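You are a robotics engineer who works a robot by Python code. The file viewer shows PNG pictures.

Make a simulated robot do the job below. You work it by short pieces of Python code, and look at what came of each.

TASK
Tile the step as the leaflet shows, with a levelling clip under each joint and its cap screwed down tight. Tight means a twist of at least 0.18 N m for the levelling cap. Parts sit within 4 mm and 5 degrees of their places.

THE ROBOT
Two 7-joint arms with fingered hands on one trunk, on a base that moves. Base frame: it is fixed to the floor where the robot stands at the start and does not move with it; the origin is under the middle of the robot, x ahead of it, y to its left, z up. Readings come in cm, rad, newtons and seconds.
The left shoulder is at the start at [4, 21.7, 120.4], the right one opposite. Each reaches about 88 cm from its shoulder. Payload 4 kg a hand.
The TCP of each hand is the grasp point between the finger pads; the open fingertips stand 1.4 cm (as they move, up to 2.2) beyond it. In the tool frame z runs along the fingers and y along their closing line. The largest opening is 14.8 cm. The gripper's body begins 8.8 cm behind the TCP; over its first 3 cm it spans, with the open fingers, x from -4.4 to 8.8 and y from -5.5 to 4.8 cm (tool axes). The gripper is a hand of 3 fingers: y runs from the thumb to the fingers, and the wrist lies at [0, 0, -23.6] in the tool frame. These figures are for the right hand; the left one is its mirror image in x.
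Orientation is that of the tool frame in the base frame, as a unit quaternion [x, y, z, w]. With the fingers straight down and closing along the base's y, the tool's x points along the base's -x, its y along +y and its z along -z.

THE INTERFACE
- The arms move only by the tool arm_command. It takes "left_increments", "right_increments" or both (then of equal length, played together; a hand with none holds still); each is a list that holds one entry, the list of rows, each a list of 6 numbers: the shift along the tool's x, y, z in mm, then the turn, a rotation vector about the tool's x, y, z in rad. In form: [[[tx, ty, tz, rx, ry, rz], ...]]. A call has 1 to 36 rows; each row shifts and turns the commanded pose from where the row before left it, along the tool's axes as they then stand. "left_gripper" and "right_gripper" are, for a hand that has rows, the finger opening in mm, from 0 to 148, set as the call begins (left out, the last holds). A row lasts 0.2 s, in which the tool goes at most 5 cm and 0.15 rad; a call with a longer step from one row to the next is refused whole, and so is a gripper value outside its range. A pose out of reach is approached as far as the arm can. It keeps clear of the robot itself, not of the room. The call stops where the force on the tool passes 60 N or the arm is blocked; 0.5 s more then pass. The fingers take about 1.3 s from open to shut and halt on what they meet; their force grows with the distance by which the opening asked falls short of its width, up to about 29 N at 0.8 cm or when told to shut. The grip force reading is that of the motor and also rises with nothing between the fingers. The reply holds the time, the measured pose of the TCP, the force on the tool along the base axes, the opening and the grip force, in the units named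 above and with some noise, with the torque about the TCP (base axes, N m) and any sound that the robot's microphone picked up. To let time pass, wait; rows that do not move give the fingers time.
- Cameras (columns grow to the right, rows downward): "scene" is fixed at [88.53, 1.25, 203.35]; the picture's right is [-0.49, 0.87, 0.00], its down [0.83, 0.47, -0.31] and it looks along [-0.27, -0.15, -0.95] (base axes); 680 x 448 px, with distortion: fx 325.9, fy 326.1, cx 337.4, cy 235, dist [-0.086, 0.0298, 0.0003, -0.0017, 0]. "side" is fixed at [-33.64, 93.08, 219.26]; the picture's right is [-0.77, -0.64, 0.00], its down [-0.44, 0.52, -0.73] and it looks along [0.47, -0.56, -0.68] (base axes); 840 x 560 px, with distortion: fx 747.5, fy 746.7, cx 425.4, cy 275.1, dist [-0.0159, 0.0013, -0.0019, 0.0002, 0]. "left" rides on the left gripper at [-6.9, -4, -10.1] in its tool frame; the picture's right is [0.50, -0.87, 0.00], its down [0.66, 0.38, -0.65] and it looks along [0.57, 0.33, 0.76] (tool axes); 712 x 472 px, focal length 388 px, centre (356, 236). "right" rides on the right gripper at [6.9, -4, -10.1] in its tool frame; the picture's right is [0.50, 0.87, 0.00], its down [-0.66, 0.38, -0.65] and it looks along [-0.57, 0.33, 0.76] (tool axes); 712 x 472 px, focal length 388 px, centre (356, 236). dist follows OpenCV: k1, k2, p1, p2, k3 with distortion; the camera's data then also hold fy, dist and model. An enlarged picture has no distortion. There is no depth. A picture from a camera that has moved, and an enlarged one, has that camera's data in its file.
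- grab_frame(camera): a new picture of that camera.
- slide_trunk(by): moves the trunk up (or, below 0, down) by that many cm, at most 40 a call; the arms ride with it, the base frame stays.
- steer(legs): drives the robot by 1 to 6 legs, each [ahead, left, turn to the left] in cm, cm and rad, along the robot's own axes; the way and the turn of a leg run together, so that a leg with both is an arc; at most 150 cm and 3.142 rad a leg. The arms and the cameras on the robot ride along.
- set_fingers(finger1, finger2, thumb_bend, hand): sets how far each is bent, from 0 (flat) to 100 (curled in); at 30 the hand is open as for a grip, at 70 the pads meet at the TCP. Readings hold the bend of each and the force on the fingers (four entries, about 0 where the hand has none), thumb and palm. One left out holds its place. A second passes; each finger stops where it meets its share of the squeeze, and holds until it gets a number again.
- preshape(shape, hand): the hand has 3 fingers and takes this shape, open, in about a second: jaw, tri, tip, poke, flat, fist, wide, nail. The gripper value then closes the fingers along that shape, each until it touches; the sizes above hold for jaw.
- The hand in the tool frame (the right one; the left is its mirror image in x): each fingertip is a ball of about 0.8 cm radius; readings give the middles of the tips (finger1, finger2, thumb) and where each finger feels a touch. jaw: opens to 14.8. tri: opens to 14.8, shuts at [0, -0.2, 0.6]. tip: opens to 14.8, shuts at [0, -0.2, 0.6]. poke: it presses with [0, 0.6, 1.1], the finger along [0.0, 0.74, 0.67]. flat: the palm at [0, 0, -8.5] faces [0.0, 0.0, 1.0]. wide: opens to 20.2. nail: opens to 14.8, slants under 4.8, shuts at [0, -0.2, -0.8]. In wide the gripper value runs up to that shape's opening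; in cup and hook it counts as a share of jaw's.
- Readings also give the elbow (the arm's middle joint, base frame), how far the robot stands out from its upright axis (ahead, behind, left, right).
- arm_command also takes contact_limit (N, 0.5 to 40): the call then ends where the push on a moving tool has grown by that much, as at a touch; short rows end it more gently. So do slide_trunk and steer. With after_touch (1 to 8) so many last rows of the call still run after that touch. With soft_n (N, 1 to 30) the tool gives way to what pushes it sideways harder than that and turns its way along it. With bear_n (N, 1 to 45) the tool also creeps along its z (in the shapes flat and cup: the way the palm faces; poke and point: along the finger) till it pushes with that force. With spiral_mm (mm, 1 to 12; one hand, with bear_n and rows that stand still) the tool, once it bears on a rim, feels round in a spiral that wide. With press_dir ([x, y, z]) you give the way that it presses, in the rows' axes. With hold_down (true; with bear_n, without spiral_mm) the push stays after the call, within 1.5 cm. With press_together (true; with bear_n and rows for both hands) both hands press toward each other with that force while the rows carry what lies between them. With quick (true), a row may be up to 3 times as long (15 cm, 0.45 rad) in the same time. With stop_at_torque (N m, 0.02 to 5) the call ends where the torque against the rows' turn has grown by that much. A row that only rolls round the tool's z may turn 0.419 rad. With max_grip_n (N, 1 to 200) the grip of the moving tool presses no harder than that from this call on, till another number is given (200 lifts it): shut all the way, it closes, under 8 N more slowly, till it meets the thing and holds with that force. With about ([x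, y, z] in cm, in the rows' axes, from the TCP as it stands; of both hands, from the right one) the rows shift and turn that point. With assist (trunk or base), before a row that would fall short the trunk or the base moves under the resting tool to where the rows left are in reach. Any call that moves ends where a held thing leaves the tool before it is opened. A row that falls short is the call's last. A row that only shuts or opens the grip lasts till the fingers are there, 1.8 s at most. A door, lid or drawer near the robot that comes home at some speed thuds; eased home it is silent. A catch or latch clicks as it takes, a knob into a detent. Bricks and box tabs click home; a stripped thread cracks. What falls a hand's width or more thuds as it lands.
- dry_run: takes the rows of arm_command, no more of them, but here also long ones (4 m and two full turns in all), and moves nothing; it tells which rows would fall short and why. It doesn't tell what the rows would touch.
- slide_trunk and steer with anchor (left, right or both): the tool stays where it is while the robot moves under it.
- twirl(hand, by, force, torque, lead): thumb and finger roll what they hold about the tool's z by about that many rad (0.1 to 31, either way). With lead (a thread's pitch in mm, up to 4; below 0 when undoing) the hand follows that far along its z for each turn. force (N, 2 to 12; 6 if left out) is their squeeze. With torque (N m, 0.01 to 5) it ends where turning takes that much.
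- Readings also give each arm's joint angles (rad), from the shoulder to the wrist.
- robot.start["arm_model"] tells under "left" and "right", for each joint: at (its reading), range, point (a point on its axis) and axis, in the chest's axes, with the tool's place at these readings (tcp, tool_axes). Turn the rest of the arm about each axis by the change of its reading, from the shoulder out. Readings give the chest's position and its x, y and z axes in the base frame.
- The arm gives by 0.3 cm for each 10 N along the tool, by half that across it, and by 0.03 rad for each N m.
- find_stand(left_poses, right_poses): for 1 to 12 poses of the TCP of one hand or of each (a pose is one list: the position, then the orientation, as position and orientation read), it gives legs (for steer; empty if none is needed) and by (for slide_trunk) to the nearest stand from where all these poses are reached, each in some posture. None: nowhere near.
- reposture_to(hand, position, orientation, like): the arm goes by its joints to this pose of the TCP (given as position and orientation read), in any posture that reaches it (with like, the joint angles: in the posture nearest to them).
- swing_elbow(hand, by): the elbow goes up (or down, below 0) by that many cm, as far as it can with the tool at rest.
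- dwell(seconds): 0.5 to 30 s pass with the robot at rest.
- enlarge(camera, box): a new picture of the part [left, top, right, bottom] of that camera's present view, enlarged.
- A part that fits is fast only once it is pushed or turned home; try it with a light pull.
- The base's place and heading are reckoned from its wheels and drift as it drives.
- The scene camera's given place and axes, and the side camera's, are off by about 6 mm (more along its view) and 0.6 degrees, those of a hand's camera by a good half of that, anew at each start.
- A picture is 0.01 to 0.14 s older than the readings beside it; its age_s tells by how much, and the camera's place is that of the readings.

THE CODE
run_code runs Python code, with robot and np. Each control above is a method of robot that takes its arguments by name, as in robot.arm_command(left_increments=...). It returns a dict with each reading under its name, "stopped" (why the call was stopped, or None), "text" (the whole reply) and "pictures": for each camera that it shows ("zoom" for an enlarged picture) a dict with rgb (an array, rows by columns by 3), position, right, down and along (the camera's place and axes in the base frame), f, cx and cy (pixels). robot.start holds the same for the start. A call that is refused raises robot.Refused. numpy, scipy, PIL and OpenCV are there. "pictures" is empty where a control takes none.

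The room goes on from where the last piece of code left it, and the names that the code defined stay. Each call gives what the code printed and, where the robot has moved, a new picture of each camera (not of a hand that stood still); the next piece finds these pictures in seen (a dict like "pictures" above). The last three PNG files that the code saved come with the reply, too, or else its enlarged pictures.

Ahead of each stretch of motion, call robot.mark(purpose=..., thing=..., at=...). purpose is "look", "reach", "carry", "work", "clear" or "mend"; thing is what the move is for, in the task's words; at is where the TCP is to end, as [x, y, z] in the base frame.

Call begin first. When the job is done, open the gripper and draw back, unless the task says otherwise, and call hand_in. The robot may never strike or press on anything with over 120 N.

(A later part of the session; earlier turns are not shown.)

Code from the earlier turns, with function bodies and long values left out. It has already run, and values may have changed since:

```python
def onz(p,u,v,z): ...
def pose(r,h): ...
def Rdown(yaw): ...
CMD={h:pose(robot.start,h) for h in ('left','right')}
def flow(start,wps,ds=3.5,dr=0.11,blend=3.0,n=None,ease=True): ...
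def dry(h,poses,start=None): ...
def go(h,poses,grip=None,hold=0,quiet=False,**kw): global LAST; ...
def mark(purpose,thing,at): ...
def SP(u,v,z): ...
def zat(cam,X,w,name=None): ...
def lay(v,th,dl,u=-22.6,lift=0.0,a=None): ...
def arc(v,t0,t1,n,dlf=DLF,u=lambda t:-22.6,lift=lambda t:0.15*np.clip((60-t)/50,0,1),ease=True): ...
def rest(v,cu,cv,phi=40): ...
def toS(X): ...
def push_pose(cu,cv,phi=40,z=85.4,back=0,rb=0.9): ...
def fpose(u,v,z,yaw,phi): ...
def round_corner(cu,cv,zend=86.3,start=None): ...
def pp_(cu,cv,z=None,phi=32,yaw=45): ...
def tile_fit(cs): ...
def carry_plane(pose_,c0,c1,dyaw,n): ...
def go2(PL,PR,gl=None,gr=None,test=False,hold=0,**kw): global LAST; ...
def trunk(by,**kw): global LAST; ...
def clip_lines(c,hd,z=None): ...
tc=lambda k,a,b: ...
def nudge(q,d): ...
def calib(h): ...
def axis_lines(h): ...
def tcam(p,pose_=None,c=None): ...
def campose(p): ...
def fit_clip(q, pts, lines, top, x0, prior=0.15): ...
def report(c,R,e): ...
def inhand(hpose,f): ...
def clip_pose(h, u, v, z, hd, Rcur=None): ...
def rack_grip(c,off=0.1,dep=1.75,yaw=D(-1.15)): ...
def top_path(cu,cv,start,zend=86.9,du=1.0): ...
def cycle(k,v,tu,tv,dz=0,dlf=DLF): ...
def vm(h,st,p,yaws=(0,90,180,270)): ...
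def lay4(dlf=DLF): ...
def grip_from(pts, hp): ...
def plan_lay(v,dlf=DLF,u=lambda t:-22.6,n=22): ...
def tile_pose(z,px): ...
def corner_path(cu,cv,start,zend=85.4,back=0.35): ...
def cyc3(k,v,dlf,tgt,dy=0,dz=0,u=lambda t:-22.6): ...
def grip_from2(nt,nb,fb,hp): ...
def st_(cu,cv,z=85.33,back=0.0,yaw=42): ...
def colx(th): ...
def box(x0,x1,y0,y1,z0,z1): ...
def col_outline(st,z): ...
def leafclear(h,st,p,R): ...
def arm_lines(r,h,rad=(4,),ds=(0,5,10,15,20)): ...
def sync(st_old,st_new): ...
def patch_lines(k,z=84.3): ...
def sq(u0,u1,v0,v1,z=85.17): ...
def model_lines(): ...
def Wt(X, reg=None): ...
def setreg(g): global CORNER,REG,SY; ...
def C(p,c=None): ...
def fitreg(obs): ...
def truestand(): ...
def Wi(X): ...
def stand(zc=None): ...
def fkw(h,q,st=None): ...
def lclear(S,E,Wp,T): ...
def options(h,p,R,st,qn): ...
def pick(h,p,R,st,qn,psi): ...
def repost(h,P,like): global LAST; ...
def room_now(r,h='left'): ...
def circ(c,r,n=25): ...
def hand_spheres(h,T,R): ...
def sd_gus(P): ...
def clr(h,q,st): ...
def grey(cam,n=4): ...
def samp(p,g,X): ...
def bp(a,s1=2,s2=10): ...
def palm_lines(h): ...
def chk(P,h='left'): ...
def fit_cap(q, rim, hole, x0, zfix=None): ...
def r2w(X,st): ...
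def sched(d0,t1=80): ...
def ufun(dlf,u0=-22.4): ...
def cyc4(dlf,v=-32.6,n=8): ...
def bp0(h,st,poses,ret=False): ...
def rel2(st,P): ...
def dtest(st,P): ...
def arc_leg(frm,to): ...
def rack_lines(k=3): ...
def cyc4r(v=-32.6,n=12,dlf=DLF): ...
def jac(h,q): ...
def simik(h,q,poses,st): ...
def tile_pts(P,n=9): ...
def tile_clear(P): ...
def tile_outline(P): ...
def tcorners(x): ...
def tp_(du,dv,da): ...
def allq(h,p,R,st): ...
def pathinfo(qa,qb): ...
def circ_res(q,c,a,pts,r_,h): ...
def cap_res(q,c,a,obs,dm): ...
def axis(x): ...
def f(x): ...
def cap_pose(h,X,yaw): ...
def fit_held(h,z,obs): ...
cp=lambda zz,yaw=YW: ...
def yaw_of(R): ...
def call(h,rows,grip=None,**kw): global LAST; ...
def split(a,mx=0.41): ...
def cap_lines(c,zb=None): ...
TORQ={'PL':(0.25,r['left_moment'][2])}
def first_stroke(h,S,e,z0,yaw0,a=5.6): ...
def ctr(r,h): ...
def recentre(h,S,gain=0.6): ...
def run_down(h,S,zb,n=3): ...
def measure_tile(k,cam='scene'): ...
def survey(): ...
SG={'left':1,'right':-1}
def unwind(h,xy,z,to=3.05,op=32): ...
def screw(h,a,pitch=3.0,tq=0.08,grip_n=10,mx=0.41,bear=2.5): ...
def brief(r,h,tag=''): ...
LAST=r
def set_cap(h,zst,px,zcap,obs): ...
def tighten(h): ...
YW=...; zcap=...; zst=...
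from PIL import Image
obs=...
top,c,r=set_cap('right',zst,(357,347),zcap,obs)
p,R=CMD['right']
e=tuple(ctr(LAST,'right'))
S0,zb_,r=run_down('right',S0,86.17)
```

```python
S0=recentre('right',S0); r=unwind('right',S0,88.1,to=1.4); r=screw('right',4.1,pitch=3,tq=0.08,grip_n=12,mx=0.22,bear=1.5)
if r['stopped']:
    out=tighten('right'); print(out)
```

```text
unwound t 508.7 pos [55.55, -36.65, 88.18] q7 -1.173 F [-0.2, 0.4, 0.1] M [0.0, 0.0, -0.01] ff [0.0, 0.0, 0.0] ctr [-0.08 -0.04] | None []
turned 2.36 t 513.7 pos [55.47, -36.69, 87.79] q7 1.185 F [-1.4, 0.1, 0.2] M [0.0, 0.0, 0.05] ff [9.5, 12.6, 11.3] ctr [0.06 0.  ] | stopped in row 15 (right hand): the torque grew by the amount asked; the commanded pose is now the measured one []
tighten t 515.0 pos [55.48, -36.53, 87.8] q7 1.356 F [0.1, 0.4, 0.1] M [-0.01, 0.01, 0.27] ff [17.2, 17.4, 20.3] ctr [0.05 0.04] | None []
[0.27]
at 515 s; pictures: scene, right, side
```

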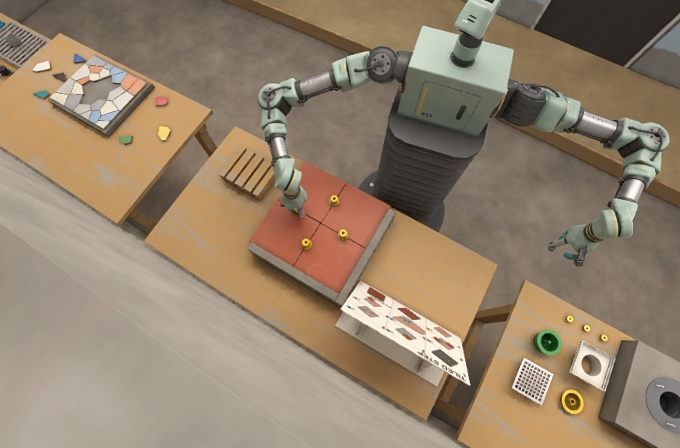

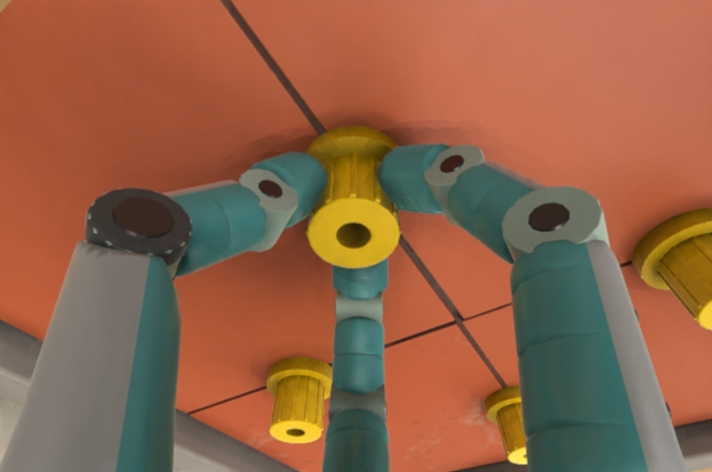

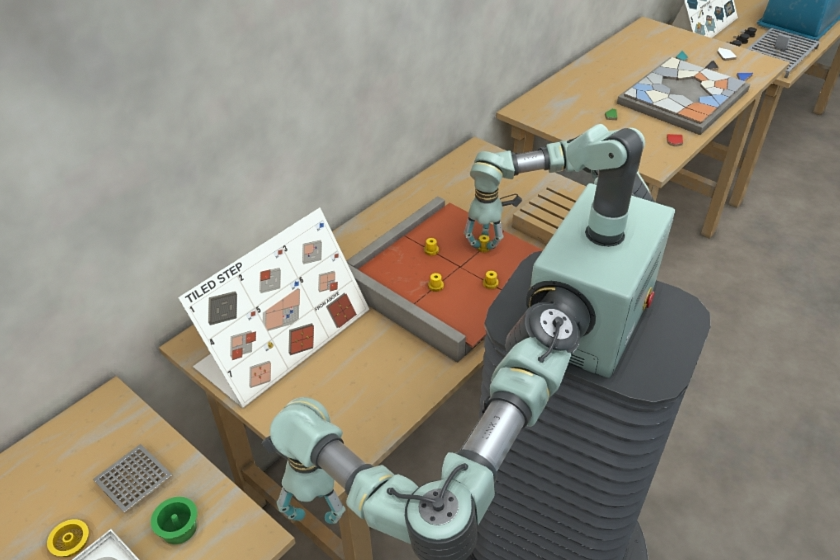

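```python
for i in range(3):
    g=robot.grab_frame(camera='right')
    print([k for k in g.keys() if 'moment' in k], g.get('right_moment'))
print(TORQ)
print(yaw_of(pose(LAST,'right')[1]))
```

```text
[] None
[] None
[] None
{'PL': (0.25, 0.2), 'PN': [0.2, 0.23, 0.25], 'PL2': [0.19, 0.21, 0.24, 0.33], 'PF': [0.26, 0.24]}
2.0636616861162307
at 515 s; pictures: none, as the robot has not moved
```

```python
TORQ['PR']=[0.27]
CMD['right']=pose(LAST,'right'); p,R=CMD['right']; y0=yaw_of(R)
END=np.array([42.,-52.,102.])
mark('clear','levelling cap',END)
P=[(p,Rdown(y0+.07)),(p+[0,0,1.3],Rdown(y0+.12)),(p+[0,0,3.8],Rdown(y0+.2))]
P+=flow(P[-1],[(p+[0,0,8],Rdown(y0+.25)),(END,Rdown(y0+.3))],ds=3.5,dr=0.12)
print(dry('right',P) if True else '')
```

```text
every row is in reach
at 515 s; pictures: scene, side
```

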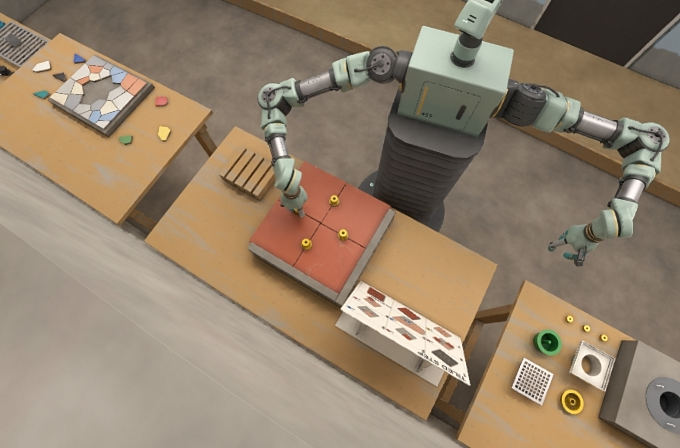

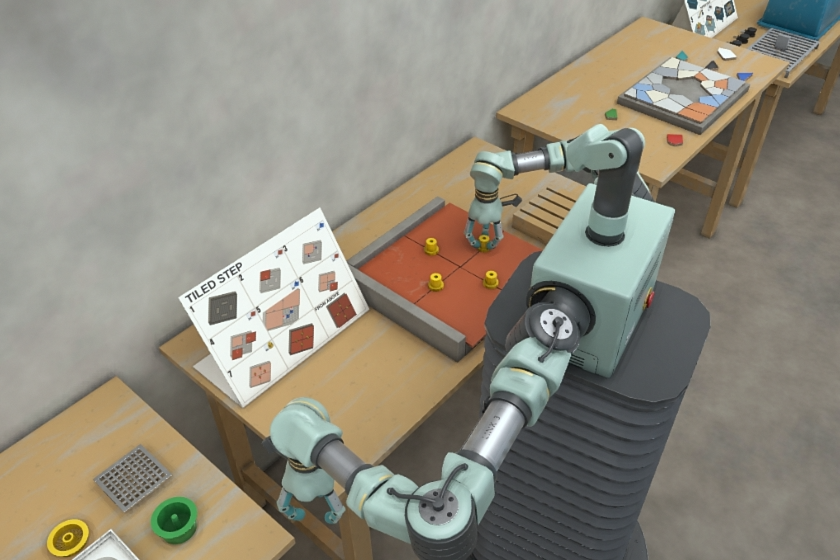

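```python
r=go('right',P,grip=44,max_grip_n=200,quiet=True); brief(r,'right')
M=survey()
za=zat('scene',SP(-20.1,-20.1,85.17),113)
zb=robot.enlarge(camera='side',box=[340,185,560,365])['pictures']['zoom']
Image.fromarray(za['rgb']).save('a.png'); Image.fromarray(zb['rgb']).save('b.png')
```

```text
t 518.0 pos [41.8, -52.01, 101.92] q7 0.836 F [1.2, -0.2, 0.2] M [0.03, 0.05, 0.03] ff [0.0, 0.0, 0.0] ctr [-0.01  0.1 ] | None []
1 {'far': (-0.35, 0.1), 'near': (-19.96, 0.09), 'left': (-0.22, 0.04), 'right': (-19.81, 0.09)}
    centre off -0.01 -0.05 size 19.61 19.59
2 {'far': (-20.34, 0.15), 'near': (-40.21, 0.21), 'left': (-0.21, -0.06), 'right': (-19.86, 0.09)}
    centre off 0.12 -0.07 size 19.87 19.65
3 {'far': (-0.34, 0.21), 'near': (-19.97, 0.3), 'left': (-20.23, 0.25), 'right': (-40.06, 0.33)}
    centre off -0.0 0.05 size 19.63 19.83
4 {'far': (-20.34, 1.02), 'near': (-40.2, 1.02), 'left': (-20.25, 0.97), 'right': (-40.1, 1.0)}
    centre off 0.13 0.02 size 19.86 19.85
at 518 s; pictures: scene, right, side, a.png, b.png
```

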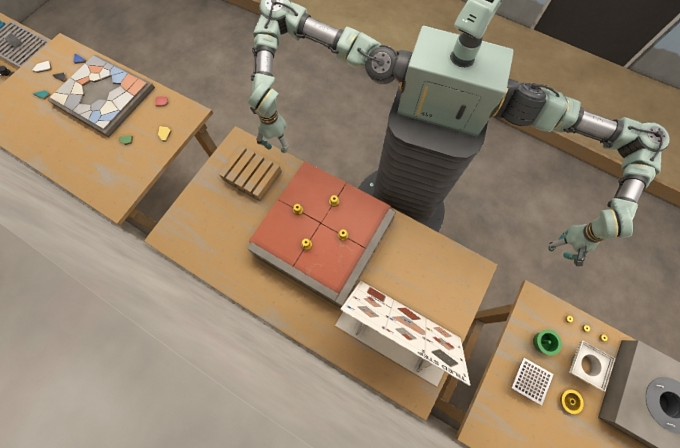

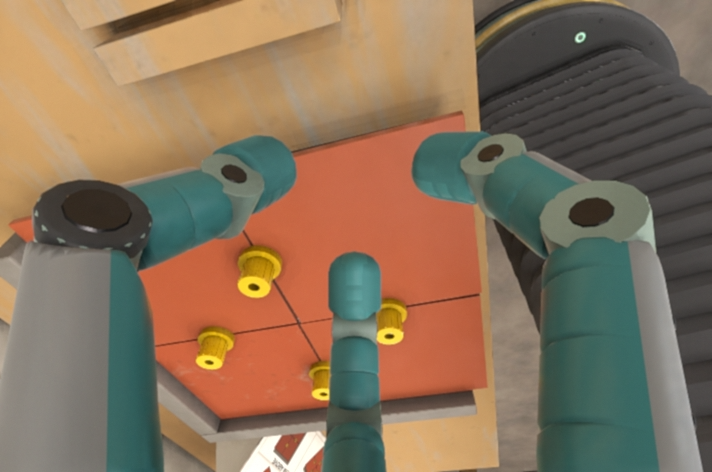

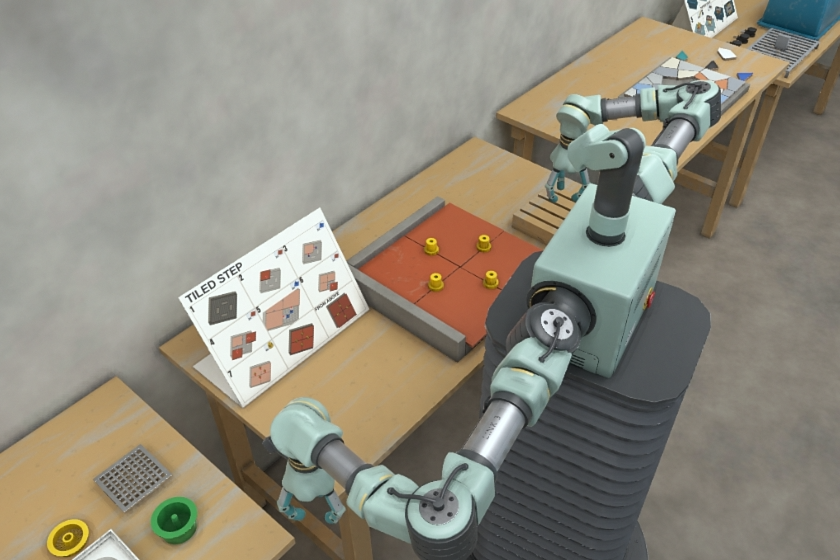

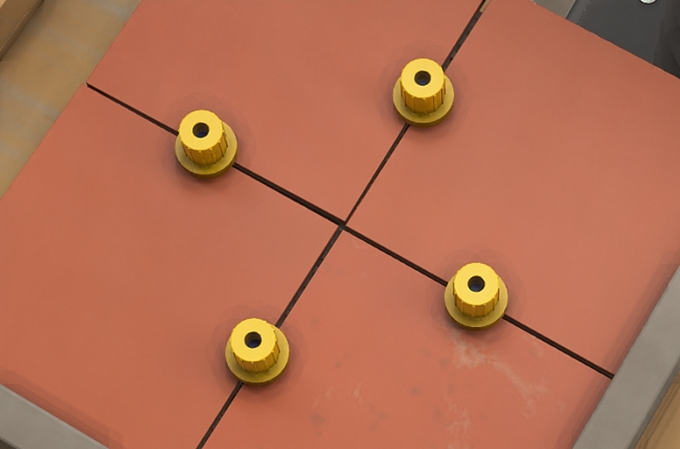

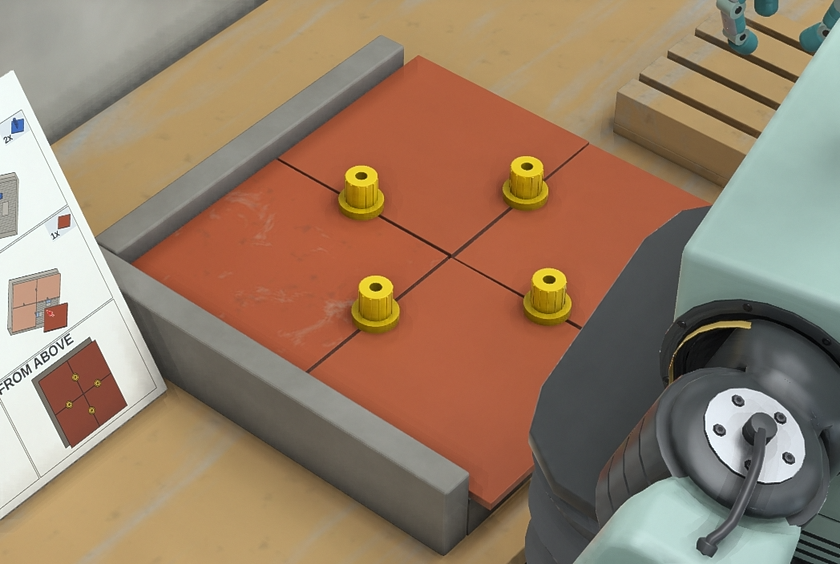

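```python
q=C(za)
for n,px in dict(PR=(201,130),PN=(422,78),PL=(476,284),PF=(253,340)).items():
    print(n,toS(onz(q,*px,88.5)).round(2))
s0=robot.start['pictures']['scene']['rgb']; s1=seen['scene']['rgb']
d0=robot.start['pictures']['side']['rgb']; d1=seen['side']['rgb']
Image.fromarray(np.vstack([s0,s1])).save('c1.png')
Image.fromarray(np.vstack([d0,d1])).save('c2.png')
zl=robot.enlarge(camera='side',box=[170,200,390,410])['pictures']['zoom']; Image.fromarray(zl['rgb']).save('c3.png')
```

```text
PR [-20.18 -30.34  88.5 ]
PN [-30.43 -20.07  88.5 ]
PL [-20.17 -10.03  88.5 ]
PF [-10.08 -20.    88.5 ]
at 518 s; pictures: c1.png, c2.png, c3.png
```

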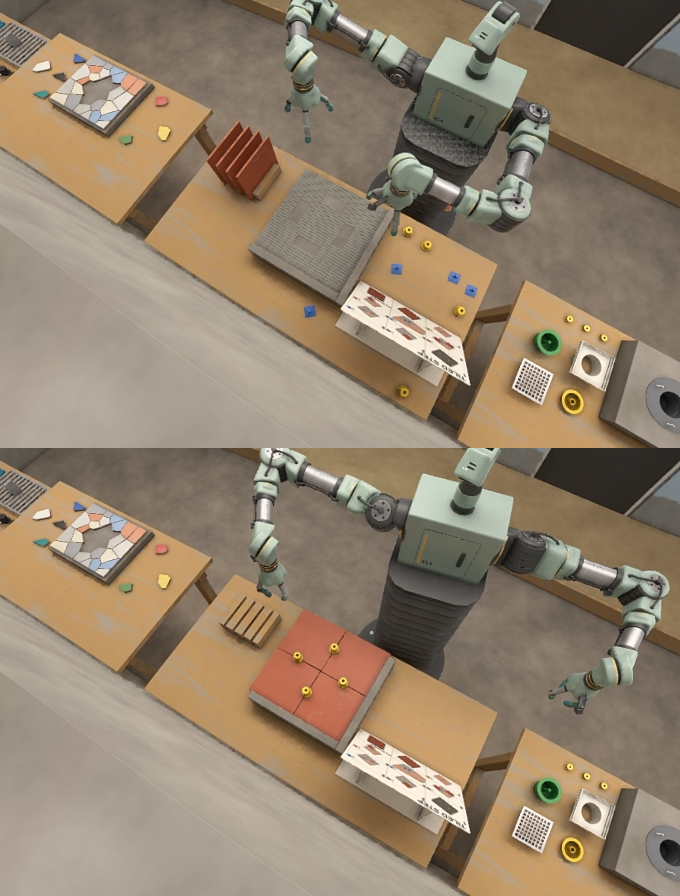

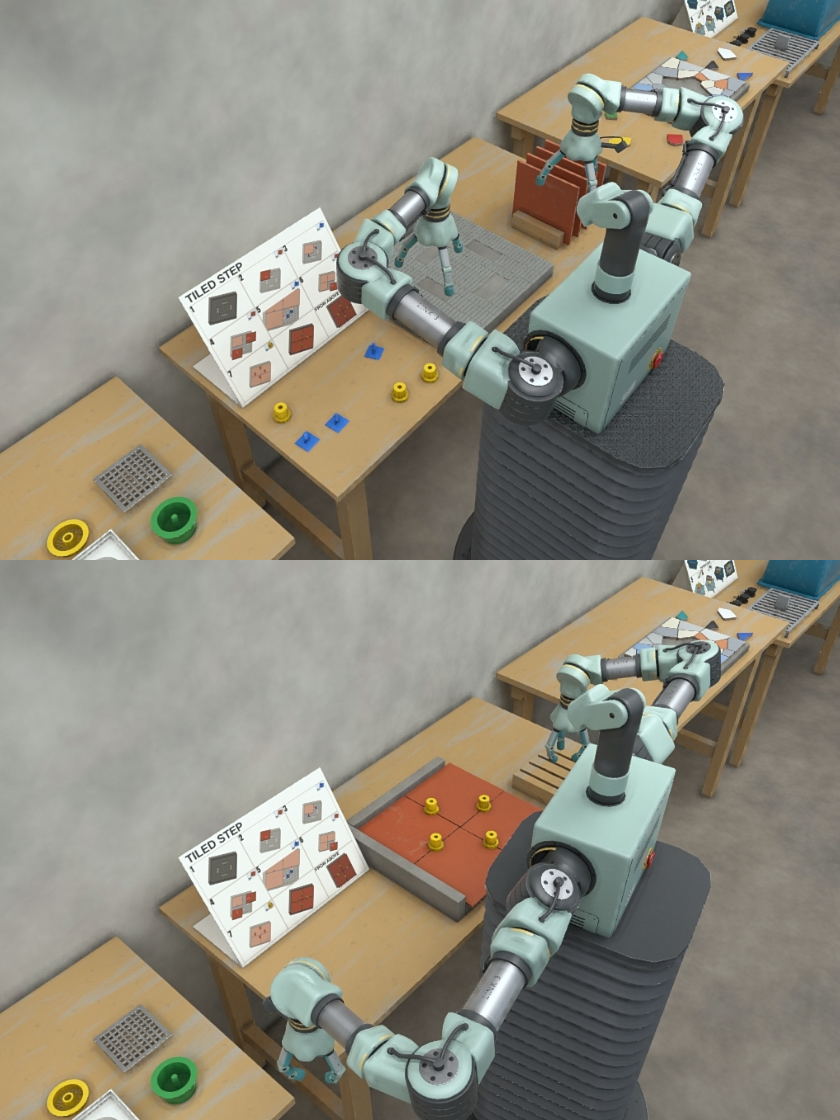

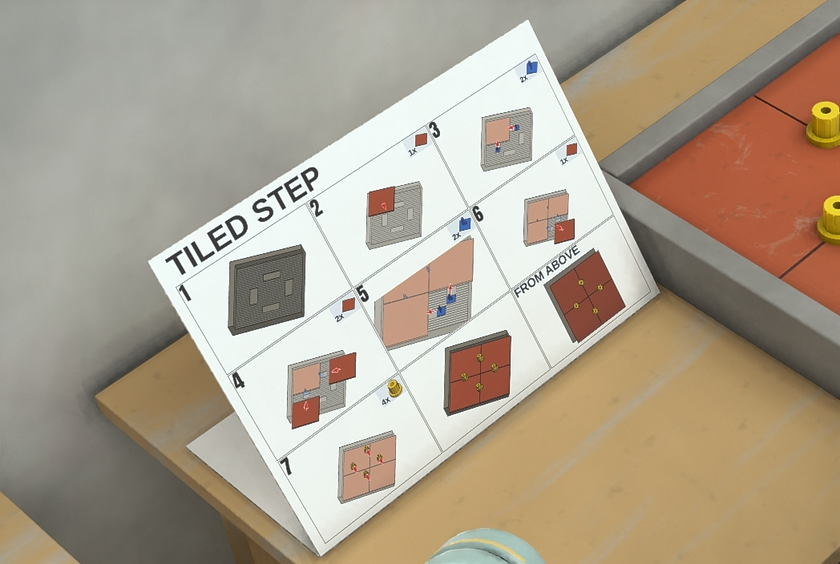

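Request:
hand_in()

```text
Handed in.
```

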